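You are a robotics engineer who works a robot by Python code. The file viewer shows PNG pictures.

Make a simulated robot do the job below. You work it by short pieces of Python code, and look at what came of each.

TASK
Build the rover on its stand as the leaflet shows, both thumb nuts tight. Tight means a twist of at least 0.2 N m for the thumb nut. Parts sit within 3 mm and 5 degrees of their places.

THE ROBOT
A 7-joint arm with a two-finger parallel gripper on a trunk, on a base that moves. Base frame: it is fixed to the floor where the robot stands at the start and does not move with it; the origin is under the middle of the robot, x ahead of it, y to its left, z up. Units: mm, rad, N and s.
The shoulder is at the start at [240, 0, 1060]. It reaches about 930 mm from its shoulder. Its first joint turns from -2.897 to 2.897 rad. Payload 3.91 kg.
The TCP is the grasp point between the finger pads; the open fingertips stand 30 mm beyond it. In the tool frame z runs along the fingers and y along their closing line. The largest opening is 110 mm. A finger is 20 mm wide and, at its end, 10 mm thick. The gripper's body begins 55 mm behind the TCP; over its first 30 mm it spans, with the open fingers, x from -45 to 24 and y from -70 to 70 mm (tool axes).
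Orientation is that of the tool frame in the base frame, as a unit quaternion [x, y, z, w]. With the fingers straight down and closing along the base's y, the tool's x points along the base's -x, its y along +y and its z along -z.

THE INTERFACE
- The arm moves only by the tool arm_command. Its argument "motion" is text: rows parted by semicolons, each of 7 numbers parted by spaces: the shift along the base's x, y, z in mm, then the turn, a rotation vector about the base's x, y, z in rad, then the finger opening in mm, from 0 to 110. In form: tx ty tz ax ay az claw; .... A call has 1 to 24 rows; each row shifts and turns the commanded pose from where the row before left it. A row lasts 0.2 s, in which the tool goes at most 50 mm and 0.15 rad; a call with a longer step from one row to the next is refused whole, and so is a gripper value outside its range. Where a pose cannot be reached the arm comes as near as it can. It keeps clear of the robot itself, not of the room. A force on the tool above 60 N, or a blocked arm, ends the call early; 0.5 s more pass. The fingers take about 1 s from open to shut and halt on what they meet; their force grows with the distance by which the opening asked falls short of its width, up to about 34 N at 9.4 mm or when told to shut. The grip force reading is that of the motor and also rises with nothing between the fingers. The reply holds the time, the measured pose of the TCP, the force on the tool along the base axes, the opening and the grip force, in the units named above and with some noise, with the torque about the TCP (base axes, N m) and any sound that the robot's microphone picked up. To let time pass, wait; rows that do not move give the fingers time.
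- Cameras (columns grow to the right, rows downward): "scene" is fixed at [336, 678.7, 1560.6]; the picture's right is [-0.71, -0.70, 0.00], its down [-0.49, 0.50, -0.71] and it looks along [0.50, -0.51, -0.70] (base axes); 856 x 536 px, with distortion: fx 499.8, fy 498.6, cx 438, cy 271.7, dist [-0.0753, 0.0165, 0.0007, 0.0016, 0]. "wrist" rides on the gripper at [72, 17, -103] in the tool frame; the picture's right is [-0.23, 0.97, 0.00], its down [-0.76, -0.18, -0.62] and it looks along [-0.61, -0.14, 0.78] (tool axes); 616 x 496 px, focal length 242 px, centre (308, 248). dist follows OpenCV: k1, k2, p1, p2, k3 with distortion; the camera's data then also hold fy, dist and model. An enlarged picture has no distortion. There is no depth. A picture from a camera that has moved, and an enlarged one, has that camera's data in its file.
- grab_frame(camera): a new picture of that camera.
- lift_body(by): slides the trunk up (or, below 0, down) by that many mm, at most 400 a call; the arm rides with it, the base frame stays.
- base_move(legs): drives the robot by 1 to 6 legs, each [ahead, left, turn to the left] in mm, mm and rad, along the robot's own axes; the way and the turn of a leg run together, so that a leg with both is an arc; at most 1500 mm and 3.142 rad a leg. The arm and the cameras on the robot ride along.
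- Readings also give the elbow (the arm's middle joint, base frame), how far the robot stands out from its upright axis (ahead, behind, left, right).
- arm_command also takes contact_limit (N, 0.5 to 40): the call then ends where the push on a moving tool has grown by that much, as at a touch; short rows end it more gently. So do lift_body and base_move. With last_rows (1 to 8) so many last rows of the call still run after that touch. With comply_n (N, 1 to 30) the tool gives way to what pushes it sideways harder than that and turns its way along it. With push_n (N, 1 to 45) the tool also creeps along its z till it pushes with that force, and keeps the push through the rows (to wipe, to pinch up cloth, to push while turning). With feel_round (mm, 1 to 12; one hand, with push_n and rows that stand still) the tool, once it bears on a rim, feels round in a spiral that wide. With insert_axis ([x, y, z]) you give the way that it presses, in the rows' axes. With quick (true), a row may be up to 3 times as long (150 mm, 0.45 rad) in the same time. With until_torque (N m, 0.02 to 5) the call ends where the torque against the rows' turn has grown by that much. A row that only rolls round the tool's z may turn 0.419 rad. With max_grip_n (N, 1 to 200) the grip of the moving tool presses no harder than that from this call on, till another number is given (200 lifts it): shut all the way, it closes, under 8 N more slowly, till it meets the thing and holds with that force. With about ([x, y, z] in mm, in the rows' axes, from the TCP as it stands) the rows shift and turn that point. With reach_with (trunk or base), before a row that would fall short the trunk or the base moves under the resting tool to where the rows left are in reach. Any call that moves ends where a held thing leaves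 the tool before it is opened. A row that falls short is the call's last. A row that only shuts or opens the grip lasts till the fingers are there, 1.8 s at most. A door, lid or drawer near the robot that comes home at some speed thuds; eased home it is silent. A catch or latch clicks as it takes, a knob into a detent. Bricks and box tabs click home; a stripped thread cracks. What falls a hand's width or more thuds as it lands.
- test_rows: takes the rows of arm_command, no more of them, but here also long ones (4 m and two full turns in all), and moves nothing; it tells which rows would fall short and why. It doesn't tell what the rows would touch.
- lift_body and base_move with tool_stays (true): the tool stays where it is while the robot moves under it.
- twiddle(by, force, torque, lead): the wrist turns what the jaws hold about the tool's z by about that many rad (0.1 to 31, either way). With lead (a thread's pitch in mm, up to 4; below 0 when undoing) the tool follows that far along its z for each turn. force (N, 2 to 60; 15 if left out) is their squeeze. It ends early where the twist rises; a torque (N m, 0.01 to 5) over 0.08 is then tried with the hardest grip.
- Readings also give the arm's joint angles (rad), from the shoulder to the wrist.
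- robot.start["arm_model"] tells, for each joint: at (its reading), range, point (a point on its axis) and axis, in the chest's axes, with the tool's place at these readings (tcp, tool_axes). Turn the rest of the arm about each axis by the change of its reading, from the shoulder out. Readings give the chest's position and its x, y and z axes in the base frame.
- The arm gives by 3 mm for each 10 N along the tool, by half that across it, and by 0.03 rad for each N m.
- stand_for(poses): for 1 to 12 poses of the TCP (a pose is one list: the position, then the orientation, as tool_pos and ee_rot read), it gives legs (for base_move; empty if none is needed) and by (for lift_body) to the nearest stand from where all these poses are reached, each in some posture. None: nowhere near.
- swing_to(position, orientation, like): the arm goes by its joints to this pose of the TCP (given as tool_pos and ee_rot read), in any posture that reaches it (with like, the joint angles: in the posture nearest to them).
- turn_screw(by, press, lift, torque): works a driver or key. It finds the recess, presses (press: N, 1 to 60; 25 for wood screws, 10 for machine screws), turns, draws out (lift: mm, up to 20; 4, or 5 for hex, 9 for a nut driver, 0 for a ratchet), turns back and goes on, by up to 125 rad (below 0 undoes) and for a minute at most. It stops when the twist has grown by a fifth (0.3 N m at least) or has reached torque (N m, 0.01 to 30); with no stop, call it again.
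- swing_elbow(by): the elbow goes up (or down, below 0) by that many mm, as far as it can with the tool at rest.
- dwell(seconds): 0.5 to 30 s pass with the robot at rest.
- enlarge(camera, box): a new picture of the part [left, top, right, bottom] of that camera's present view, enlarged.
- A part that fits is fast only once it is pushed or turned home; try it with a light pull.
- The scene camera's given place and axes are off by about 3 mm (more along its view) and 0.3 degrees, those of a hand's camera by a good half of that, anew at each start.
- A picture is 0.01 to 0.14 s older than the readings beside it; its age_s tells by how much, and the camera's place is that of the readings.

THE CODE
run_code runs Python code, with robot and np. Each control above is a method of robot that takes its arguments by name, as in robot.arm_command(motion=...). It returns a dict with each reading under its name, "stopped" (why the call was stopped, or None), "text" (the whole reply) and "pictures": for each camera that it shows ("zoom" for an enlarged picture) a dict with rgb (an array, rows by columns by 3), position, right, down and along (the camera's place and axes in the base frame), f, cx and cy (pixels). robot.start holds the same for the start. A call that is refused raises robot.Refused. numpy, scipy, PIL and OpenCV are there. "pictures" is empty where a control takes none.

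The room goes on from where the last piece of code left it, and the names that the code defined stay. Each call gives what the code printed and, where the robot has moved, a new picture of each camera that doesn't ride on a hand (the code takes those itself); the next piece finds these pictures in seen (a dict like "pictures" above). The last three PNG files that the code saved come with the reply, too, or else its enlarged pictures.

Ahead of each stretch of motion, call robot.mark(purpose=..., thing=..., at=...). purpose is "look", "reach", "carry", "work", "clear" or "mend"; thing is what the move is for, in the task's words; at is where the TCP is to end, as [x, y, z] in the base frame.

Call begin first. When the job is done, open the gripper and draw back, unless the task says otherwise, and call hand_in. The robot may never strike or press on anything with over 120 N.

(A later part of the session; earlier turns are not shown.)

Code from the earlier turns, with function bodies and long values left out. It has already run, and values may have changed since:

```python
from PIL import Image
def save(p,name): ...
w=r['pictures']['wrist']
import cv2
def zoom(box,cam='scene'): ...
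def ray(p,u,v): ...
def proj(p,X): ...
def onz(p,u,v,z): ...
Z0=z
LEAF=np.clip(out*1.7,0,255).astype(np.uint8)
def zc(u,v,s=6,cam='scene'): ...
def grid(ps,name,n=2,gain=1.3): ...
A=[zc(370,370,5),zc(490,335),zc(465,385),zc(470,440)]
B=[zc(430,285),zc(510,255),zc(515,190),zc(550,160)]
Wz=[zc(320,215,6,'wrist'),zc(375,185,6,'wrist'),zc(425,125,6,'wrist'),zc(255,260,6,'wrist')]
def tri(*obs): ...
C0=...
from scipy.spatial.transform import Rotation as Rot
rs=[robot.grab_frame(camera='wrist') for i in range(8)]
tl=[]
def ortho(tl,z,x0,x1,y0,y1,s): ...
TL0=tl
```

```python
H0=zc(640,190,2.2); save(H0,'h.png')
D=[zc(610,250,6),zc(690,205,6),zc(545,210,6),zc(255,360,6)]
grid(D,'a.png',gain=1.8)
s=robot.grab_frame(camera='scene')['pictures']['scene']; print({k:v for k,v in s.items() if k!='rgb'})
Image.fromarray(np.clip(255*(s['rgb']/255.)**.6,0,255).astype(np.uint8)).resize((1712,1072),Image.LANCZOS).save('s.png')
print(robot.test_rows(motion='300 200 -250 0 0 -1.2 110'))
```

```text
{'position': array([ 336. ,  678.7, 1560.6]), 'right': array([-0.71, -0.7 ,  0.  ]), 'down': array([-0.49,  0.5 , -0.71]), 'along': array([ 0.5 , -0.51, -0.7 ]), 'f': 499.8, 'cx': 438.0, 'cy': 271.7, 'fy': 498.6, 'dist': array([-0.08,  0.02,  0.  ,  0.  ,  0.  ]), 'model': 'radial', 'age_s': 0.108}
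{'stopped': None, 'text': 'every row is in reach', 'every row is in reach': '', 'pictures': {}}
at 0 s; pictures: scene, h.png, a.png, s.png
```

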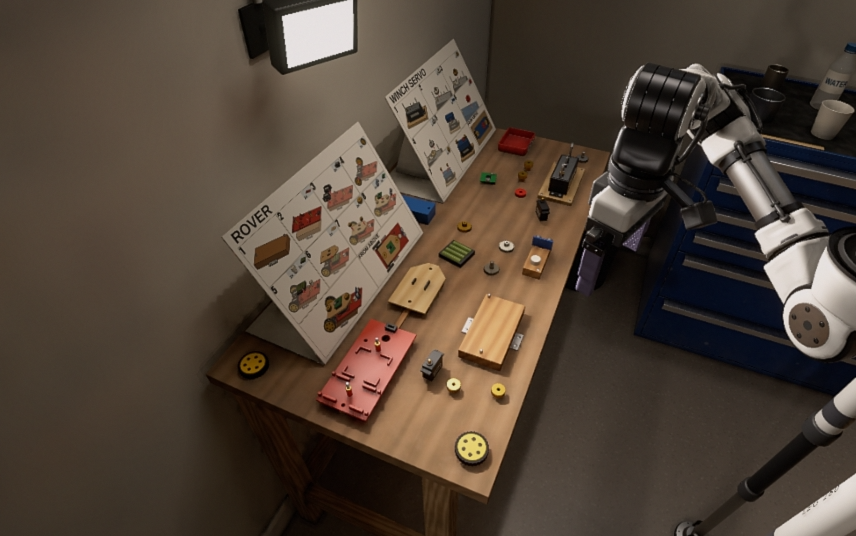

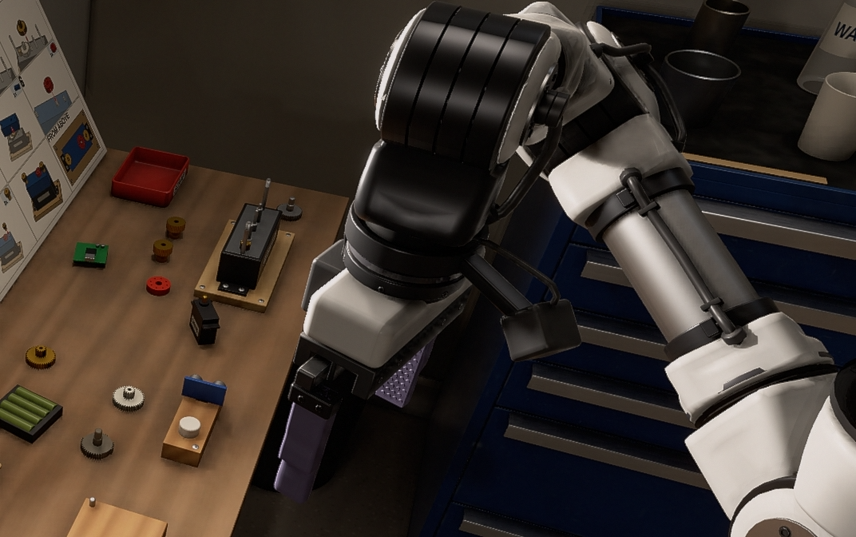

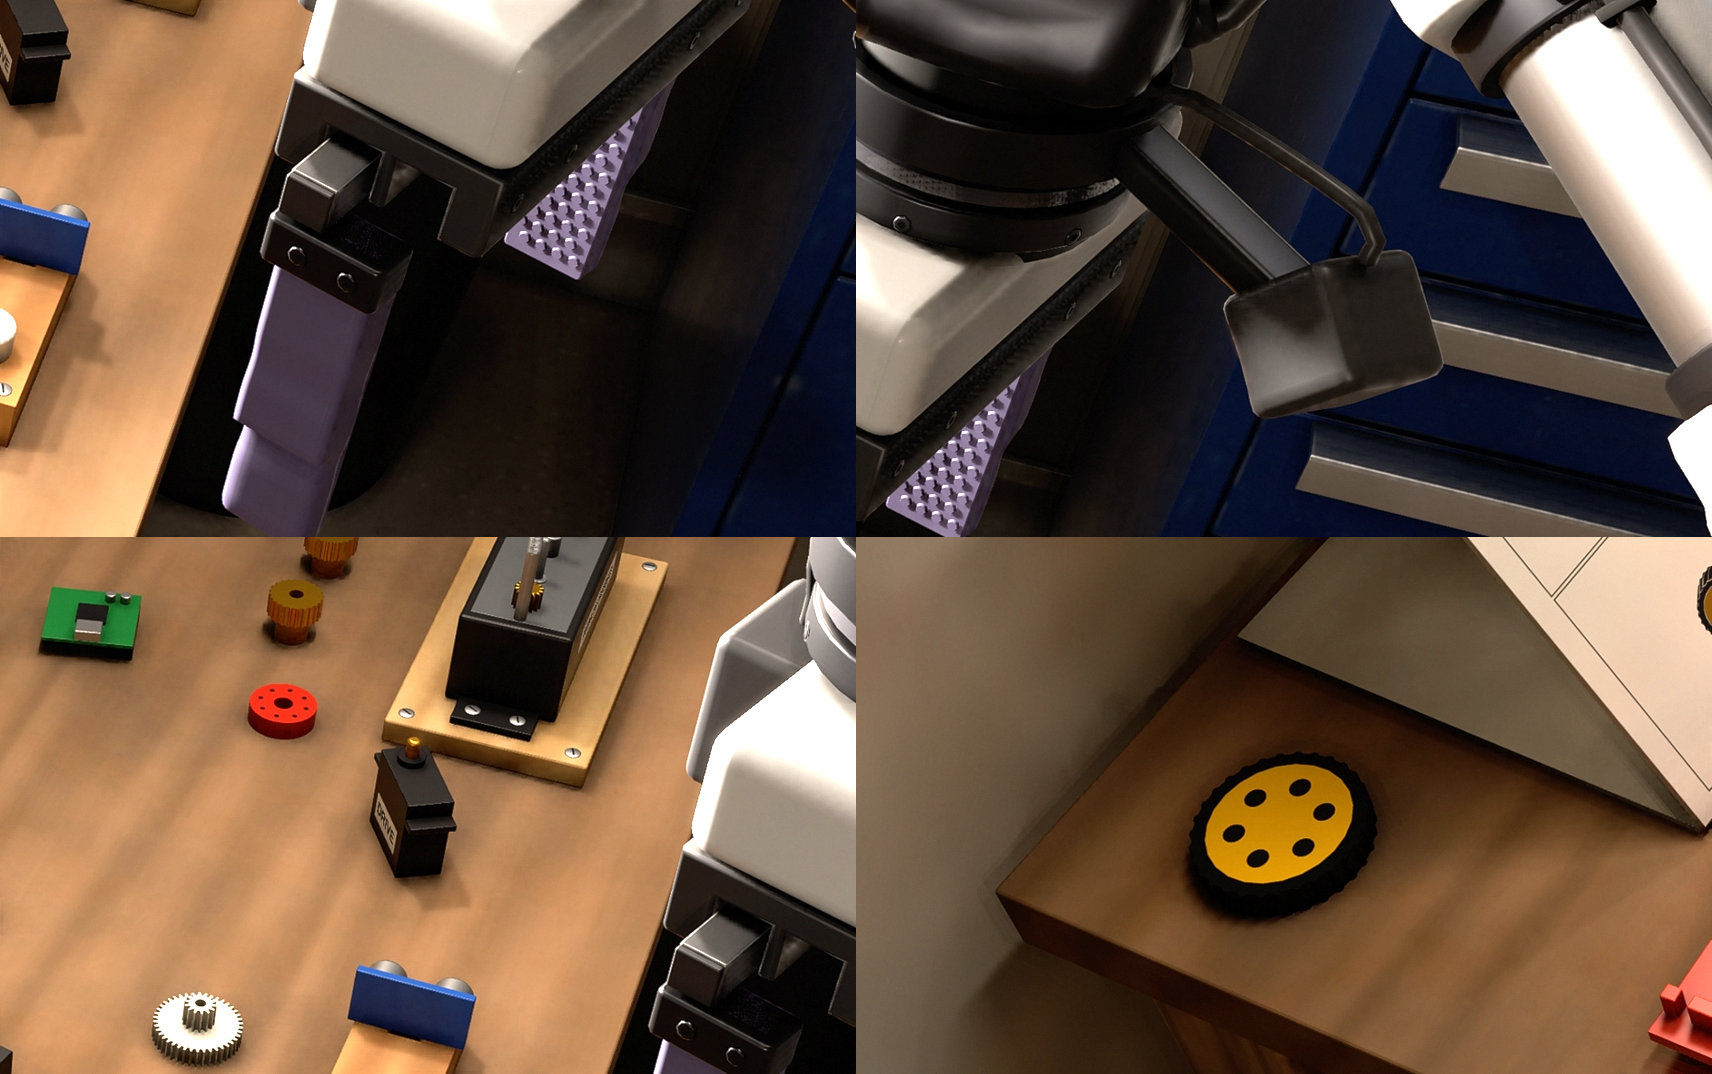

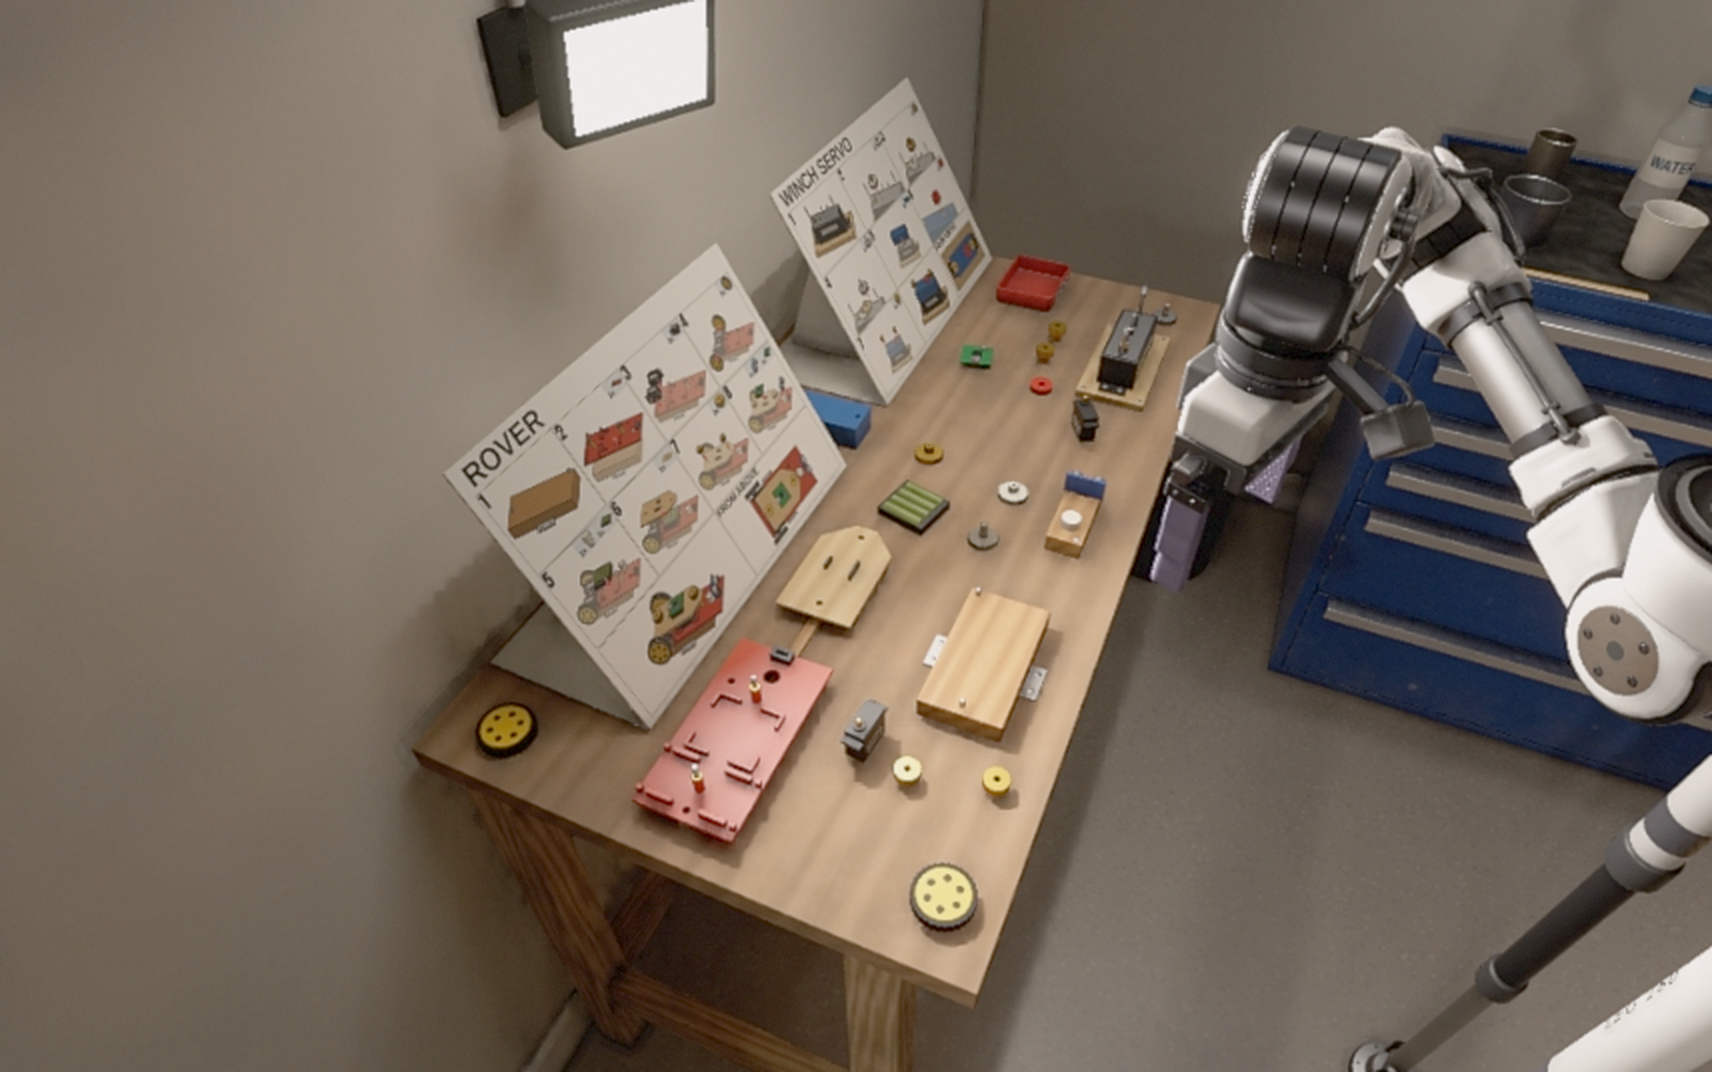

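```python
from scipy.optimize import least_squares
ZT=781.
BL=onz(Z0,433,522,ZT); BR=onz(Z0,632,256,ZT); e=(BR-BL)/np.linalg.norm(BR-BL)
def onplane(p,u,v,P0,n):
    d=ray(p,u,v); return p['position']+d*((P0-p['position'])@n)/(d@n)
TLf=onplane(Z0,219,264,BL,e); TRf=onplane(Z0,498,29,BR,e)
print(BL,BR,TLf,TRf,e,np.linalg.norm(BR-BL),np.linalg.norm(TLf-BL))
F=np.array([0.36,-0.933,0]);F/=np.linalg.norm(F);UP=np.array([0,0,1.]);L=np.cross(UP,F)
def lf(X): return np.array([X@L,X@F,X[2]])
def P(l,f,z): return l*L+f*F+z*UP
print([lf(x) for x in (BL,BR,TLf,TRf)])
# hand geometry at start: camera box corners
T0=np.array(robot.start['tool_pos']);R0=Rot.from_quat(robot.start['ee_rot']).as_matrix()
for n,(u,v) in dict(a=(1225,300),b=(1260,418),c=(1442,370),d=(1412,252),e=(1350,385),f=(1312,266)).items():
    print(n,[R0.T@(onplane(D[1],u-856,v,T0+R0[:,1]*y,R0[:,1])-T0) for y in (5,17,30)])
for n,(u,v) in dict(tipa=(225,510),tipb=(320,536),ba=(262,255),bb=(385,312),c=(235,418),d=(325,462)).items():
    print(n,[R0.T@(onplane(D[0],u,v,T0+R0[:,1]*y,R0[:,1])-T0) for y in (65,72,78)])
am=robot.start['arm_model']; AQ=np.array(am['at']);AP=np.array(am['point']);AA=np.array(am['axis']);AA/=np.linalg.norm(AA,axis=1)[:,None];RNG=np.array(am['range'])
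def fk(q):
    R=np.eye(3);t=np.zeros(3);ps=[];ax=[]
    for i in range(7):
        ps.append(R@AP[i]+t);ax.append(R@AA[i])
        Ri=Rot.from_rotvec(AA[i]*(q[i]-AQ[i])).as_matrix()
        t=t+R@(AP[i]-Ri@AP[i]);R=R@Ri
    return R@np.array(am['tcp'])+t,R@np.array(am['tool_axes']).T,np.array(ps),np.array(ax)
print(fk(np.zeros(7)))
```

```text
[870.47 437.14 781.  ] [1013.23   38.61  781.  ] [1015.05  488.93 1040.72] [1157.39   90.26 1042.33] [ 0.34 -0.94  0.  ] 423.32363912571043 301.7298036782356
[array([969.47, -94.48, 781.  ]), array([959.21, 328.72, 781.  ]), array([1123.01,  -90.75, 1040.72]), array([1112.29,  332.44, 1042.33])]
a [array([  54.44,    5.  , -106.45]), array([  57.18,   17.  , -114.43]), array([  60.14,   30.  , -123.07])]
b [array([ 68.87,   5.  , -85.87]), array([ 71.25,  17.  , -94.36]), array([  73.83,   30.  , -103.55])]
c [array([  93.61,    5.  , -111.51]), array([  95.39,   17.  , -119.37]), array([  97.31,   30.  , -127.88])]
d [array([  80.41,    5.  , -131.01]), array([  82.51,   17.  , -138.39]), array([  84.79,   30.  , -146.39])]
e [array([  80.76,    5.  , -100.74]), array([  82.85,   17.  , -108.86]), array([  85.12,   30.  , -117.66])]
f [array([  66.06,    5.  , -120.45]), array([  68.51,   17.  , -128.09]), array([  71.17,   30.  , -136.37])]
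tipa [array([-11.58,  65.  ,  25.84]), array([-8.69, 72.  , 18.39]), array([-6.21, 78.  , 12.  ])]
tipb [array([10.05, 65.  , 17.73]), array([12.59, 72.  , 10.41]), array([14.76, 78.  ,  4.14])]
ba [array([-18.72,  65.  , -43.5 ]), array([-15.71,  72.  , -49.83]), array([-13.14,  78.  , -55.25])]
bb [array([  8.77,  65.  , -45.74]), array([ 11.33,  72.  , -52.03]), array([ 13.52,  78.  , -57.43])]
c [array([-14.99,  65.  ,   0.12]), array([-12.04,  72.  ,  -6.92]), array([ -9.52,  78.  , -12.95])]
d [array([ 6.31, 65.  , -1.92]), array([ 8.91, 72.  , -8.92]), array([ 11.14,  78.  , -14.92])]
(array([ 100.13,   -0.08, -925.04]), array([[-1.,  0.,  0.],
       [ 0.,  1., -0.],
       [-0., -0., -1.]]), array([[ 100.  ,    0.  ,  100.  ],
       [ 100.  ,    0.  ,    0.  ],
       [ 100.03,   -0.05, -107.99],
       [ 135.33,   -0.04, -360.  ],
       [ 100.1 ,   -0.05, -475.17],
       [ 100.11,   -0.07, -720.04],
       [ 100.11,   -0.07, -790.04]]), array([[ 0.,  0., -1.],
       [ 0., -1.,  0.],
       [-0., -0., -1.],
       [ 0., -1.,  0.],
       [ 0., -0., -1.],
       [ 0., -1.,  0.],
       [ 0., -0., -1.]]))
at 0 s; pictures: none, as the robot has not moved
```

```python
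def unit(v): v=np.asarray(v,float); return v/np.linalg.norm(v)
def ori(zv,xv):
    zv=unit(zv); xv=unit(xv-(xv@zv)*zv); return np.column_stack([xv,np.cross(zv,xv),zv])
def tilt(cam_dir,a):
    # cam_dir: horizontal side of the camera; a>0: hand leans away from the camera side (camera up), a<0 camera down
    c=unit(cam_dir); a=np.radians(a)
    return ori(c*np.sin(a)-UP*np.cos(a), c*np.cos(a)+UP*np.sin(a))
def Rz(a): return Rot.from_rotvec([0,0,a]).as_matrix()
def ikstep(q,pos,R,n=60,k=0.05):
    q=q.copy()
    for it in range(n):
        p,Rc,ps,ax=fk(q)
        e=np.r_[(pos-p)/300,Rot.from_matrix(R@Rc.T).as_rotvec()]
        J=np.vstack([np.cross(ax,p-ps).T/300,ax.T])
        Ji=J.T@np.linalg.inv(J@J.T+1e-3*np.eye(6))
        mid=RNG.mean(1);hw=(RNG[:,1]-RNG[:,0])/2; x=(q-mid)/hw
        g=-k*x**7*3
        dq=Ji@e+(np.eye(7)-Ji@J)@g
        s=np.abs(dq).max()
        if s>.25:dq*=.25/s
        q=np.clip(q+dq,RNG[:,0],RNG[:,1])
        if np.linalg.norm(e)<1e-3 and it>3: break
    return q,np.linalg.norm(e)
from scipy.spatial.transform import Slerp
def follow(q,chest,hd,pos,R,n=12):
    Rb=Rz(hd); p0,R0_,_,_=fk(q); p1=Rb.T@(pos-chest); R1=Rb.T@R
    sl=Slerp([0,1],Rot.from_matrix([R0_,R1]))
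    for t in np.linspace(0,1,n+1)[1:]: q,e=ikstep(q,p0+(p1-p0)*t,sl(t).as_matrix(),n=15)
    q,e=ikstep(q,p1,R1)
    return q,e,Rb@fk(q)[2][3]+chest
nB=unit([-.6,-.8,0])
KP=[('ch pick',P(892,-76,820),tilt(-F,0)),('ch place',P(702,118,830),tilt(-F,0)),
('A pick',P(760,-33,820),tilt(-L,-45)),('A place',P(750,50,835),tilt(-L,45)),
('B pick',P(698,520,820),tilt(-nB,45)),('via',P(700,300,900),tilt(-F,0)),('B place',P(655,50,835),tilt(-L,-45)),
('Wn pick',P(640,-147,805),tilt(-L,-45)),('WL place',P(780,40,835),tilt(-L,45)),('via',P(850,-100,900),tilt(-F,0)),
('Wf pick',P(1089,-170,805),tilt(unit(L+.7*F),45)),('via',P(850,-100,900),tilt(-F,0)),('WR place',P(630,40,835),tilt(-L,-45)),
('caster',P(678,310,830),tilt(-F,0)),('batt',P(855,285,815),tilt(-F,0)),('deck',P(886,149,815),tilt(-F,0)),('nut',P(649,-29,815),tilt(-F,0)),('board',P(887,603,815),tilt(-F+.5*L,0)),('board pl',P(702,105,865),tilt(-F,0))]
def ev(l,f,zc_,hd=None,KP=KP):
    hd=np.arctan2(L[1],L[0]) if hd is None else hd
    chest=P(l,f,zc_)+Rz(hd)@np.array([140.,0,0]); q=AQ.copy()
    print('base',l,f,zc_)
    for n,p,R in KP:
        q,e,el=follow(q,chest,hd,p,R); print('%9s'%n,q,'%.3f'%e,lf(el).round())
ev(140,150,1100)
```

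```text
base 140 150 1100
  ch pick [ 0.35  1.56 -1.75  1.55 -1.57  1.39 -0.37] 0.000 [ 730.  241. 1091.]
 ch place [ 1.08  1.62 -1.8   2.39 -1.71  1.38 -0.25] 0.000 [ 581.  451. 1108.]
   A pick [ 0.4   1.76 -2.12  2.4  -2.55  1.5  -0.9 ] 0.000 [ 721.  260. 1149.]
  A place [ 0.62  1.56 -1.87  1.66 -0.94  1.7  -2.15] 0.000 [ 693.  331. 1086.]
   B pick [ 2.06  1.47 -1.83  1.79 -1.01  0.87 -1.14] 0.000 [ 244.  482. 1054.]
      via [ 1.59  1.73 -1.62  2.32 -1.49  1.42 -0.86] 0.000 [ 407.  507. 1155.]
  B place [ 0.52  1.84 -2.29  2.57 -2.72  1.67 -0.7 ] 0.378 [ 700.  302. 1174.]
  Wn pick [-0.21  1.77 -2.17  2.32 -2.25  1.68 -0.49] 0.000 [ 723.   47. 1153.]
 WL place [ 0.54  1.56 -1.87  1.53 -0.93  1.74 -2.2 ] 0.000 [ 705.  307. 1085.]
      via [ 0.34  1.75 -1.72  1.68 -1.41  1.4  -0.26] 0.000 [ 726.  236. 1159.]
  Wf pick [-0.56  1.37 -1.88  0.07 -2.09  1.18  1.5 ] 0.029 [ 659.  -65. 1018.]
      via [-2.86  2.03 -1.96  0.03 -2.09  1.76 -3.  ] 4.465 [  55.   91. 1248.]
 WR place [-2.86  1.55 -0.8   0.03 -0.91  1.23 -3.  ] 4.721 [  27.   75. 1117.]
   caster [-2.86  1.78 -1.38  0.03 -1.45  0.99 -3.  ] 4.564 [  33.   87. 1181.]
     batt [-2.86  1.91 -1.27  0.03 -1.31  1.32 -3.  ] 4.923 [  47.   90. 1229.]
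     deck [-2.86  1.59 -1.39  0.03 -1.41  1.29 -3.  ] 4.749 [  25.   84. 1112.]
      nut [-2.86  1.54 -1.58  0.03 -1.59  1.52 -3.  ] 3.778 [  24.   85. 1088.]
    board [-2.86  1.52 -1.58  0.03 -1.59  1.65 -3.  ] 4.705 [  25.   85. 1080.]
 board pl [-2.86  1.48 -1.57  0.03 -1.57  1.65 -3.  ] 3.843 [  26.   85. 1068.]
at 0 s; pictures: none, as the robot has not moved
```

```python
K1=[('ch pick',P(892,-76,820),tilt(-F,0)),('ch place',P(702,118,830),tilt(-F,0)),
('A pick',P(752,-33,828),tilt(-L,-52)),('A place',P(755,50,845),tilt(-L,38)),('via',P(700,300,900),tilt(-F,0)),
('B pick',P(693,523,828),tilt(-nB,45)),('via',P(700,300,900),tilt(-F,0)),('B place',P(645,50,835),tilt(-L,-45)),
('Wn pick',P(640,-147,805),tilt(L,45)),('WR place',P(630,40,835),tilt(L,-45))]
ev(0,0,1060,0.,K1)
K1b=[('ch pick',P(892,-76,820),tilt(-F,0)),('ch place',P(702,118,830),tilt(-F,0)),
('A pick',P(752,-33,828),tilt(L,52)),('A place',P(755,50,845),tilt(L,-38)),('via',P(700,300,900),tilt(-F+L,0)),
('B pick',P(693,523,828),tilt(-nB,45)),('via',P(700,300,900),tilt(-F,0)),('B place',P(645,50,835),tilt(-L,-45)),
('Wn pick',P(640,-147,805),tilt(-L,45)),('WR place',P(630,40,835),tilt(-L,-45))]
ev(0,0,1060,0.,K1b)
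K1c=[('ch pick',P(892,-76,820),tilt(-F,0)),('ch place',P(702,118,830),tilt(-F,0)),
('A pick',P(752,-33,828),tilt(-L,-52)),('A place',P(755,50,845),tilt(-L,38)),('via',P(700,300,900),tilt(-F,0)),
('B pick',P(693,523,828),tilt(nB,-45)),('via',P(700,300,900),tilt(-F,0)),('B place',P(645,50,835),tilt(L,45)),
('Wn pick',P(640,-147,805),tilt(-F,-45)),('WR place',P(630,40,835),tilt(L,45))]
ev(0,0,1060,0.,K1c)
```

```text
base 0 0 1060
  ch pick [-0.2   1.57 -1.7   0.82 -1.48  1.47 -0.92] 0.000 [ 585.  112. 1056.]
 ch place [ 0.63  1.64 -1.69  1.89 -1.54  1.44 -0.69] 0.000 [ 447.  370. 1082.]
   A pick [ 0.33  1.71 -1.96  2.17 -2.64  1.25 -1.31] 0.000 [ 520.  291. 1098.]
  A place [ 0.07  1.65 -1.88  1.04 -0.99  1.91 -2.56] 0.000 [ 564.  209. 1078.]
      via [ 0.91  1.78 -1.64  1.72 -1.37  1.47 -1.15] 0.000 [ 358.  414. 1134.]
   B pick [ 1.24  1.31 -1.45  1.25 -1.19  1.16 -1.07] 0.000 [247. 436. 971.]
      via [ 0.92  1.73 -1.59  1.72 -1.42  1.52 -1.14] 0.000 [ 358.  418. 1116.]
  B place [ 0.72  1.64 -1.89  2.51 -2.6   1.31 -1.49] 0.000 [ 420.  390. 1075.]
  Wn pick [ 0.04  1.53 -1.88  2.25 -2.54  1.63  1.94] 0.000 [ 567.  197. 1036.]
 WR place [ 0.29  1.69 -1.9   1.57 -0.86  1.78  0.84] 0.000 [ 528.  280. 1091.]
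base 0 0 1060
  ch pick [-0.2   1.57 -1.7   0.82 -1.48  1.47 -0.92] 0.000 [ 585.  112. 1056.]
 ch place [ 0.63  1.64 -1.69  1.89 -1.54  1.44 -0.69] 0.000 [ 447.  370. 1082.]
   A pick [ 0.42  1.44 -1.81  2.17 -2.73  1.37  1.57] 0.000 [ 500.  314. 1005.]
  A place [ 0.06  1.68 -1.93  1.04 -0.94  1.89  0.57] 0.000 [ 564.  206. 1086.]
      via [ 0.92  1.75 -1.61  1.72 -1.4   1.51 -0.36] 0.000 [ 358.  417. 1122.]
   B pick [ 1.23  1.27 -1.39  1.25 -1.25  1.2  -1.05] 0.000 [249. 433. 960.]
      via [ 0.92  1.72 -1.59  1.72 -1.42  1.53 -1.14] 0.000 [ 358.  418. 1114.]
  B place [ 0.72  1.64 -1.89  2.51 -2.6   1.31 -1.49] 0.000 [ 420.  390. 1074.]
  Wn pick [-0.12  1.52 -1.8   1.29 -0.88  1.75 -2.11] 0.000 [ 581.  140. 1033.]
 WR place [ 0.69  1.66 -1.91  2.55 -2.61  1.35 -1.43] 0.000 [ 430.  383. 1080.]
base 0 0 1060
  ch pick [-0.2   1.57 -1.7   0.82 -1.48  1.47 -0.92] 0.000 [ 585.  112. 1056.]
 ch place [ 0.63  1.64 -1.69  1.89 -1.54  1.44 -0.69] 0.000 [ 447.  370. 1082.]
   A pick [ 0.33  1.71 -1.96  2.17 -2.64  1.25 -1.31] 0.000 [ 520.  291. 1098.]
  A place [ 0.07  1.65 -1.88  1.04 -0.99  1.91 -2.56] 0.000 [ 564.  209. 1078.]
      via [ 0.91  1.78 -1.64  1.72 -1.37  1.47 -1.15] 0.000 [ 358.  414. 1134.]
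   B pick [ 1.15  1.07 -1.06  1.25 -1.56  1.41 -3.  ] 1.154 [271. 408. 902.]
      via [ 0.92  1.68 -1.55  1.72 -1.46  1.58 -1.14] 0.000 [ 359.  420. 1099.]
  B place [ 0.8   1.37 -1.8   2.51 -2.65  1.45  1.4 ] 0.000 [393. 396. 979.]
  Wn pick [-0.47  1.79 -2.12  1.51 -1.35  1.83 -0.09] 0.000 [ 575.   21. 1120.]
 WR place [ 0.71  1.59 -1.88  2.55 -2.62  1.38  1.65] 0.000 [ 423.  388. 1055.]
at 0 s; pictures: none, as the robot has not moved
```

```python
S={'r':robot.start}
S['cp']=np.array(robot.start['tool_pos']);S['cR']=Rot.from_quat(robot.start['ee_rot']).as_matrix();S['w']=110.
LOG=[]
def meas(r=None):
    r=r or S['r']; return np.array(r['tool_pos']),Rot.from_quat(r['ee_rot']).as_matrix()
def report(r,full=False):
    S['r']=r; p,R=meas(r); LOG.append((r.get('time'),p,R,S['cp'].copy(),S['cR'].copy(),r.get('joint angles')))
    if full: print(r['text'])
    else: print('t',r['time'],'pos',p,'lf',lf(p),'err',p-S['cp'],'rerr(mrad)',1000*Rot.from_matrix(R@S['cR'].T).as_rotvec(),'\n F',r['contact_force'],'T',r['ft_torque'],'w',r['width'],'g',r['grip_force'],'stop',r['stopped'],'\n q',r['joint angles'],'trunk',r['trunk travel left (down, up)'], {k:r[k] for k in r if k not in robot.start and k not in('pictures',)})
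    return r
def path(wps,v=40.,om=0.13,blend=25.,start=None):
    # wps: list of (pos,R,width); returns list of poses, corners rounded, eased
    p0,R0_,w0=start or (S['cp'],S['cR'],S['w'])
    ps=[np.array(p0,float)];Rs=[R0_];ws=[w0]
    for p,R,w in wps: ps.append(np.array(p,float));Rs.append(Rs[-1] if R is None else R);ws.append(ws[-1] if w is None else w)
    ps=np.array(ps);RR=Rot.from_matrix(Rs)
    seg=[max(np.linalg.norm(ps[i+1]-ps[i])/v,(RR[i+1]*RR[i].inv()).magnitude()/om,.3) for i in range(len(ps)-1)]
    T=np.r_[0,np.cumsum(seg)];sl=Slerp(T,RR);tot=T[-1]
    ra=min(1.5,tot); N=int(np.ceil(tot+ra))
    tt=np.linspace(0,tot+ra,N+1)[1:]
    def s_of(t):
        if t<ra: return t*t/2/ra
        if t>tot: return tot-(tot+ra-t)**2/2/ra
        return t-ra/2
    out=[]
    for t in tt:
        s=min(max(s_of(t),0),tot); h=min(blend/v,s,tot-s); ss=np.linspace(s-h,s+h,9)
        p=np.array([np.interp(ss,T,ps[:,k]).mean() for k in range(3)])
        out.append((p,sl(np.clip(ss,0,tot)).mean().as_matrix(),float(np.interp(s,T,ws))))
    return out
def rows_of(poses,p=None,R=None):
    p=S['cp'] if p is None else p;R=S['cR'] if R is None else R; rows=[]
    for q,Q,w in poses:
        d=q-p;a=Rot.from_matrix(Q@R.T).as_rotvec(); rows.append('%.3f %.3f %.3f %.5f %.5f %.5f %.1f'%(*d,*a,w));p,R=q,Q
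    return rows
def run(poses,full=False,**kw):
    for i in range(0,len(poses),24):
        ch=poses[i:i+24]; r=robot.arm_command(motion='; '.join(rows_of(ch)),**kw)
        S['cp'],S['cR'],S['w']=ch[-1][0].copy(),ch[-1][1].copy(),ch[-1][2]
        report(r,full)
        if r['stopped']: 
            print('STOPPED',r['text']); S['cp'],S['cR']=meas(r); break
    return r
def go(*wps,v=40.,om=.13,blend=25.,full=False,**kw): return run(path(list(wps),v,om,blend),full,**kw)
def test(*wps):
    print(robot.test_rows(motion='; '.join(rows_of([(np.array(p,float),R,w) for p,R,w in wps])))['text'])
def zat(X,cam='wrist',s=6,base=None):
    # enlarged picture centred on the world point X
    b=base or robot.grab_frame(camera=cam)['pictures'][cam]
    d=np.asarray(X,float)-b['position'];x=d@b['right']/(d@b['along']);y=d@b['down']/(d@b['along'])
    if cam=='scene':
        r2=x*x+y*y;k=1-0.0753*r2+0.0165*r2*r2;x*=k;y*=k
    return zc(b['cx']+b['f']*x,b['cy']+b['f']*y,s,cam)
SB=s
def wpic(name=None,up=2):
    w=robot.grab_frame(camera='wrist')['pictures']['wrist']
    if name: Image.fromarray(w['rgb']).resize((616*up,496*up),Image.LANCZOS).save(name)
    return w
robot.mark(purpose='reach',thing='chassis',at=list(P(890,-76,822)))
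Rmid=tilt(-F-0.35*L,0)
r=go((P(745,5,1000),Rmid,110),full=True)
w1=wpic('w.png'); print({k:v for k,v in w1.items() if k!='rgb'})
```

```text
time: 2.4
tool_pos: [698.2, 264.3, 998.3]
ee_rot: [0.421, 0.907, 0.0, -0.003]
contact_force: [0.0, 0.3, -0.2]
ft_torque: [0.01, 0.0, -0.01]
width: 110.1
grip_force: 0.0
joint angles: [0.318, 1.845, -1.464, 1.613, -1.286, 1.662, -0.949]
elbow: [578.5, -72.8, 1159.8]
joints allow a turn about the tool's z of: [4.014, -2.094]
trunk travel left (down, up): [-575.0, 107.0]
robot x, y, heading: [2.4, 2.2, -0.004]
stands out: [760.0, 340.0, 357.0, 340.0]
chest position: [140.9, -0.4, 1060.1]
chest axes: [[1.0, 0.0, 0.0001], [0.0, 1.0, 0.0], [-0.0001, 0.0, 1.0]]
{'position': array([ 665.2,  330.1, 1102. ]), 'right': array([ 0.89,  0.46, -0.  ]), 'down': array([ 0.36, -0.7 ,  0.62]), 'along': array([ 0.28, -0.55, -0.78]), 'f': 241.9, 'cx': 308.0, 'cy': 248.0, 'age_s': 0.026}
at 2 s; pictures: scene, w.png
```

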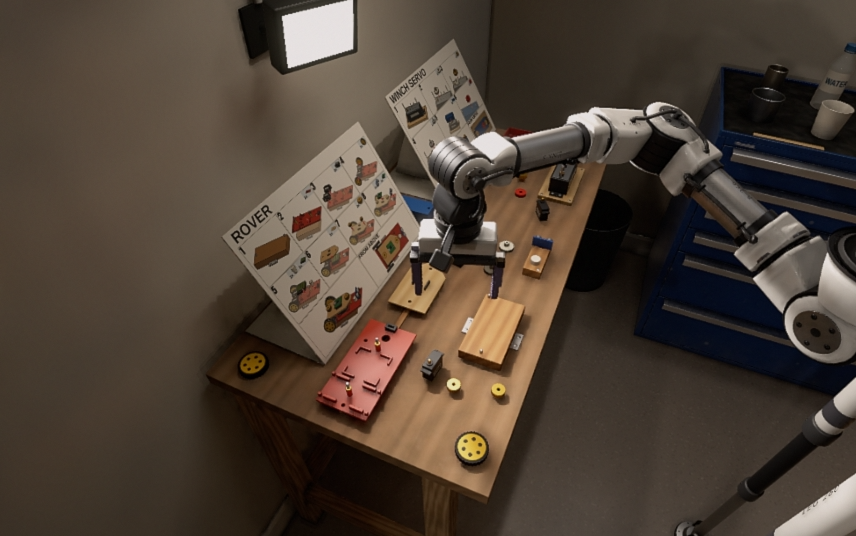

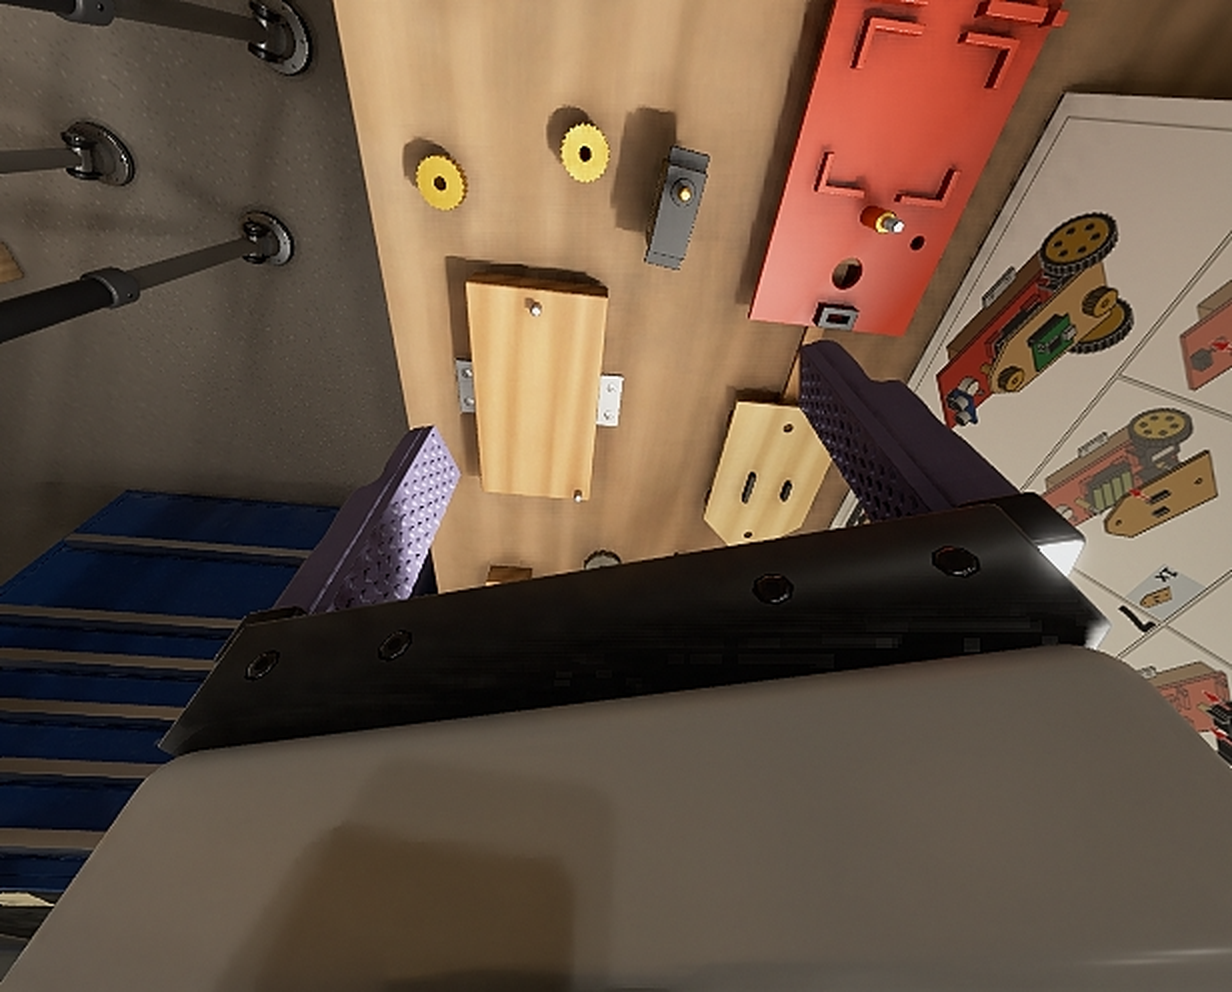

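```python
import time
t0=time.time()
class St:
    def __init__(s,cam,tiles=None,base=None):
        s.cam=cam; s.tiles=tiles or []
        s.base=base or robot.grab_frame(camera=cam)['pictures'][cam]
        b=s.base; s.p0=b['position'].copy(); s.R0=Rot.from_matrix(np.column_stack([b['right'],b['down'],b['along']])).as_matrix()
        s.d=np.zeros(6); s.tcp=meas(); s.cmd=(S['cp'].copy(),S['cR'].copy()); s.live=S['r'].get('time')
    def pose(s,c=None,d=None):
        c=CAL[s.cam] if c is None else c; d=s.d if d is None else d
        return s.p0+s.R0@(c[:3]+d[:3]), s.R0@Rot.from_rotvec((c[3:]+d[3:])/1000).as_matrix()
    def xy(s,X):
        p,R=s.pose(); Y=(np.asarray(X,float)-p)@R; return Y[...,:2]/Y[...,2:]
    def ray(s,xy):
        p,R=s.pose(); xy=np.asarray(xy); d=np.concatenate([xy,np.ones(xy.shape[:-1]+(1,))],-1)@R.T; return p,d/np.linalg.norm(d,axis=-1,keepdims=True)
    def plane(s,xy,P0,n=UP):
        p,d=s.ray(xy); return p+d*(((P0-p)@n)/(d@n))[...,None]
    def shoot(s,*Xs,z=6):
        for X in Xs:
            x,y=s.xy(X); b=s.base
            if s.cam=='scene':
                r2=x*x+y*y;k=1-0.0753*r2+0.0165*r2*r2;x*=k;y*=k
            s.tiles.append(zc(b['cx']+b['f']*x,b['cy']+b['f']*y,z,s.cam))
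        return s
    def cover(s,u0,v0,u1,v1,z=6):
        W_,H_=(856,536) if s.cam=='scene' else (616,496); a,b=W_/z,H_/z
        for u in np.linspace(u0+a/2,max(u1-a/2,u0+a/2),max(1,int(np.ceil((u1-u0-a)/(a*.92)))+1)):
            for v in np.linspace(v0+b/2,max(v1-b/2,v0+b/2),max(1,int(np.ceil((v1-v0-b)/(b*.92)))+1)):
                s.tiles.append(zc(u,v,z,s.cam))
        return s
    def around(s,Xs,m=6,z=6):
        xy=s.xy(np.array(Xs)); b=s.base
        if s.cam=='scene':
            r2=(xy**2).sum(-1,keepdims=True); xy=xy*(1-0.0753*r2+0.0165*r2*r2)
        uv=xy*b['f']+[b['cx'],b['cy']]; W_,H_=(856,536) if s.cam=='scene' else (616,496)
        lo=np.clip(uv.min(0)-m,0,[W_,H_]);hi=np.clip(uv.max(0)+m,0,[W_,H_]); return s.cover(lo[0],lo[1],hi[0],hi[1],z)
    def samp_xy(s,xy):
        sh=xy.shape[:-1]; xy=xy.reshape(-1,2) if len(sh)!=2 else xy
        if len(sh)!=2: xy=xy[None]
        out=np.zeros(xy.shape[:2]+(3,));wt=np.zeros(xy.shape[:2]+(1,))
        tl=s.tiles+([s.base] if s.cam=='wrist' else [])
        for t in tl:
            h,w_=t['rgb'].shape[:2]
            u=(t['cx']+t['f']*xy[...,0]+PO).astype(np.float32);v=(t['cy']+t['f']*xy[...,1]+PO).astype(np.float32)
            m=np.clip(np.minimum(np.minimum(u-1,w_-2-u),np.minimum(v-1,h-2-v))/20,0,1)[...,None]*(t['f']/1500)**6
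            if m.max()<=0: continue
            out+=cv2.remap(t['rgb'],u,v,cv2.INTER_CUBIC)*m;wt+=m
        return (out/np.maximum(wt,1e-12)).reshape(sh+(3,))
    def samp(s,X): return s.samp_xy(s.xy(X))
CAL={'scene':np.zeros(6),'wrist':np.zeros(6)}; PO=-0.5
def show(ims,name,n=2,gam=1.):
    h=max(i.shape[0] for i in ims); w=max(i.shape[1] for i in ims); rows=(len(ims)+n-1)//n
    G=np.zeros((rows*h,n*w,3),np.uint8)
    for k,i in enumerate(ims): G[(k//n)*h:(k//n)*h+i.shape[0],(k%n)*w:(k%n)*w+i.shape[1]]=i
    Image.fromarray(G).save(name)
def u8(a,gam=.8): return np.clip(255*(np.clip(a,0,255)/255.)**gam,0,255).astype(np.uint8).copy()
def topv(st,l0,l1,f0,f1,z,s=6,gam=.8,step=10,curves=()):
    # picture right = +f, up = +l
    fs=f0+(np.arange(int((f1-f0)*s))+.5)/s; ls=l1-(np.arange(int((l1-l0)*s))+.5)/s
    G=ls[:,None,None]*L+fs[None,:,None]*F+z*UP
    im=u8(st.samp(G),gam)
    for f in range(int(np.ceil(f0/step))*step,int(f1),step):
        u=int((f-f0)*s); cv2.line(im,(u,0),(u,8),(0,255,255)); cv2.putText(im,str(f),(u-12,20),0,.38,(255,255,255))
        for l in range(int(np.ceil(l0/step))*step,int(l1),step): cv2.circle(im,(u,int((l1-l)*s)),1,(0,255,255),-1)
    for l in range(int(np.ceil(l0/step))*step,int(l1),step):
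        v=int((l1-l)*s); cv2.line(im,(0,v),(8,v),(0,255,255)); cv2.putText(im,str(l),(10,v+4),0,.38,(255,255,255))
    for c in curves:
        Q=st.plane(st.xy(np.array(c)),z*UP); pts=np.stack([(Q@F-f0)*s-.5,(l1-Q@L)*s-.5],-1)
        cv2.polylines(im,[(pts*16).astype(np.int32)],False,(0,255,0),1,cv2.LINE_AA,4)
    return im
SC0=St('scene',tiles=TL0,base=SB)
W0=St('wrist',tiles=Wz,base=w); W0.tcp=(T0,R0); W0.cmd=(T0,R0)
W1=St('wrist').cover(190,0,540,300)
print(len(W1.tiles),time.time()-t0)
show([topv(st,630,790,-70,190,803,3.2,step=20) for st in (SC0,W0,W1)],'a.png')
show([topv(st,820,960,-200,50,795,3.4,step=20) for st in (SC0,W1)],'b.png')
```

```text
16 9.238317728042603
at 2 s; pictures: a.png, b.png
```

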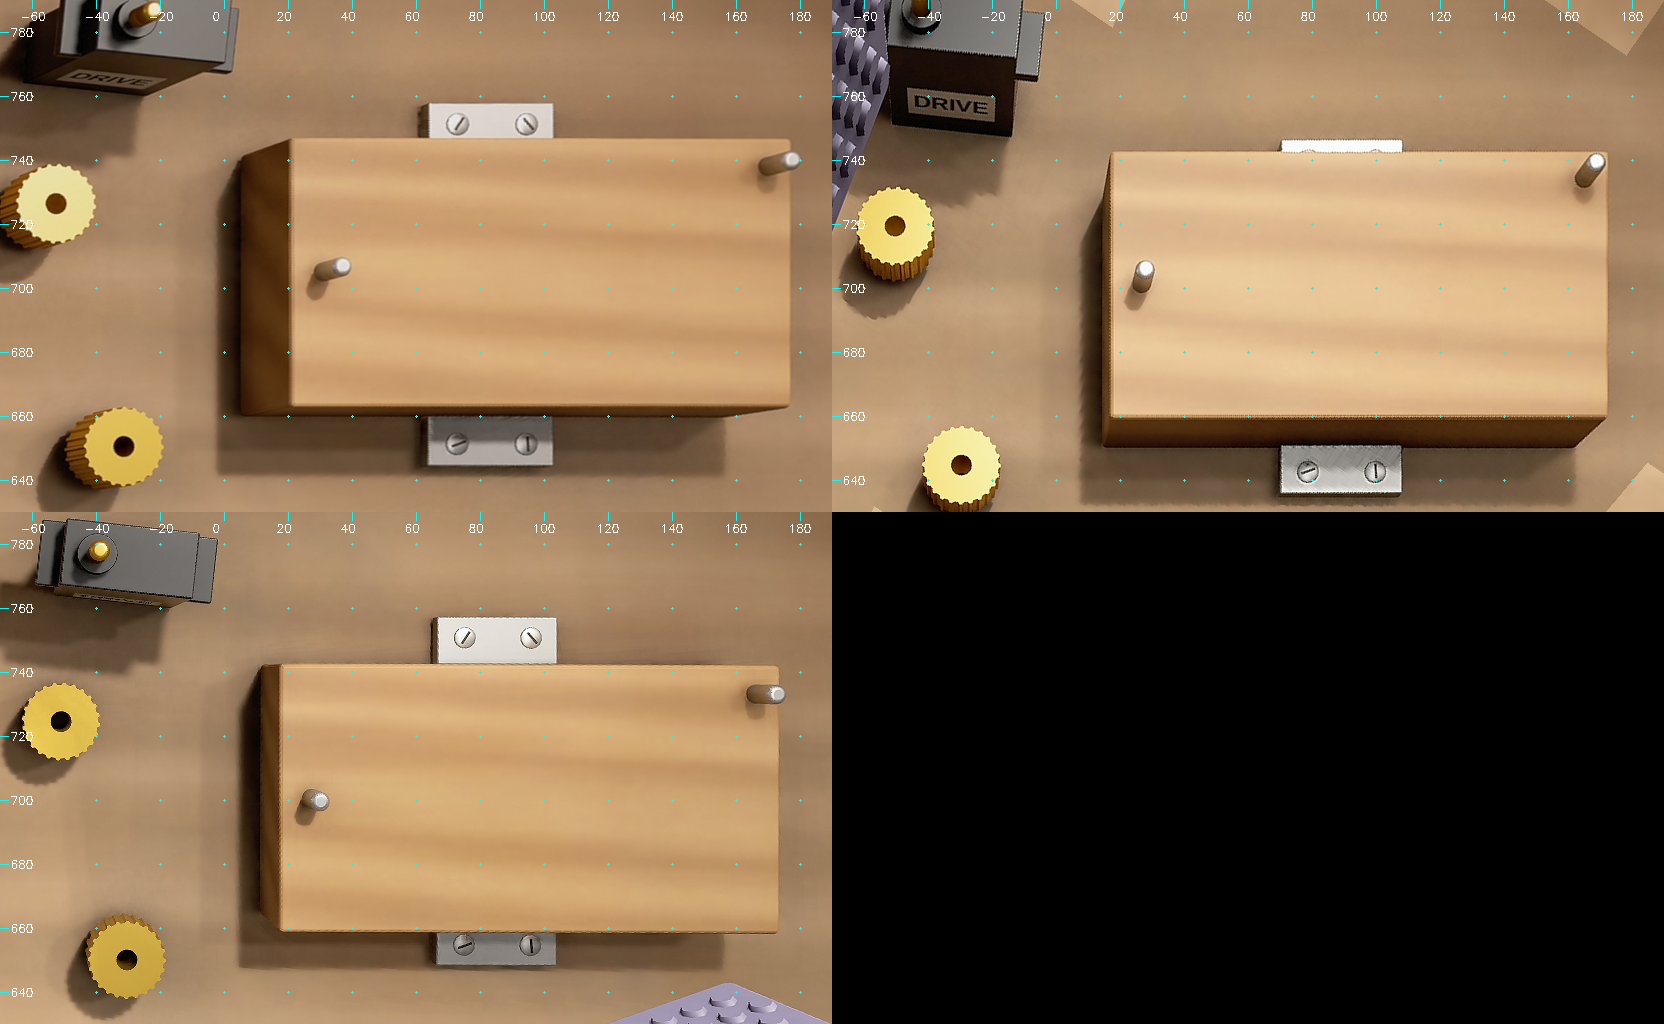

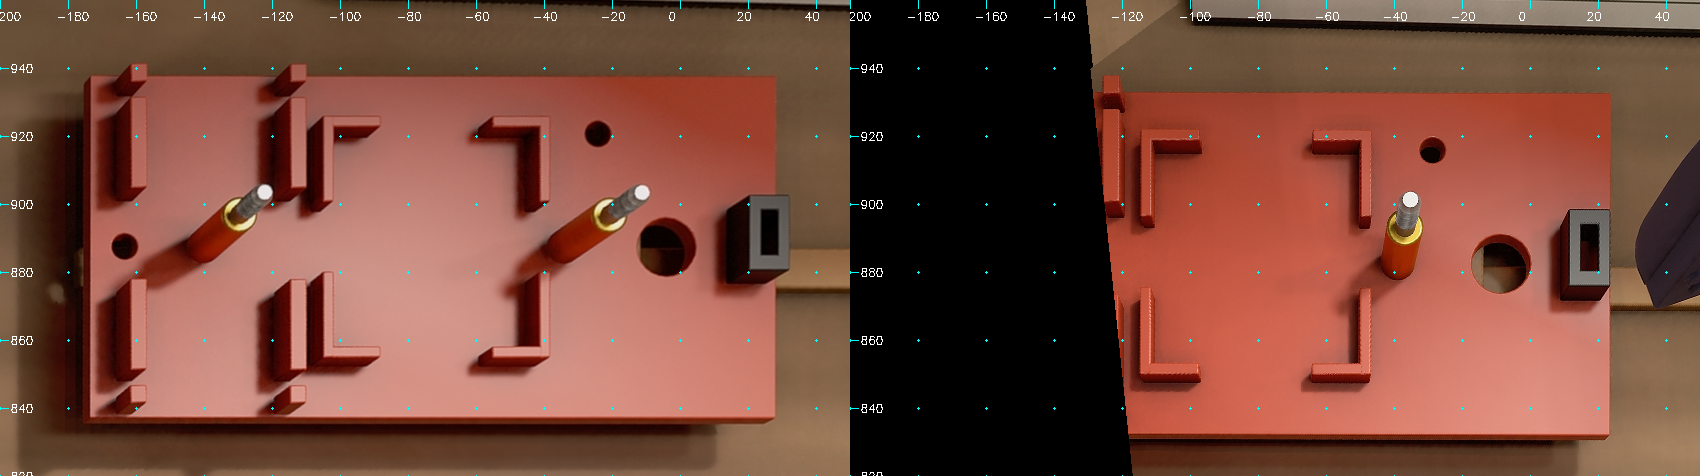

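```python
r=go((P(882,-72,895),tilt(-F,0),110))
w2=wpic('w.png')
W2=St('wrist').cover(130,0,500,300)
print(len(W2.tiles))
show([topv(st,820,960,-200,50,795,3.4,step=20) for st in (W2,)],'b.png')
for r_ in LOG: print(r_[1]-r_[3])
for st in (W0,W1,W2):
    p,R=st.tcp; print(R.T@(st.p0-p), Rot.from_matrix(R.T@st.R0).as_rotvec()*1000)
```

```text
t 4.3 pos [798.5 384.3 894.3] lf [883.31 -71.09 894.3 ] err [ 1.55 -0.38 -0.7 ] rerr(mrad) [ 3.3  -2.26 -1.2 ] 
 F [-0.2, -0.9, -0.1] T [0.01, 0.0, 0.03] w 110.1 g 0.1 stop None 
 q [-0.154, 1.681, -1.669, 0.902, -1.424, 1.56, -0.89] trunk [-575.0, 107.0] {"joints allow a turn about the tool's z of": [3.84, -2.094]}
16
[ 1.35  0.78 -1.7 ]
[ 1.55 -0.38 -0.7 ]
[  71.29   18.49 -103.48] [-475.56 -599.84 1724.66]
[  72.12   17.01 -103.35] [-478.76 -603.24 1723.34]
[  72.76   17.62 -102.38] [-479.94 -605.29 1722.7 ]
at 4 s; pictures: scene, w.png, b.png
```

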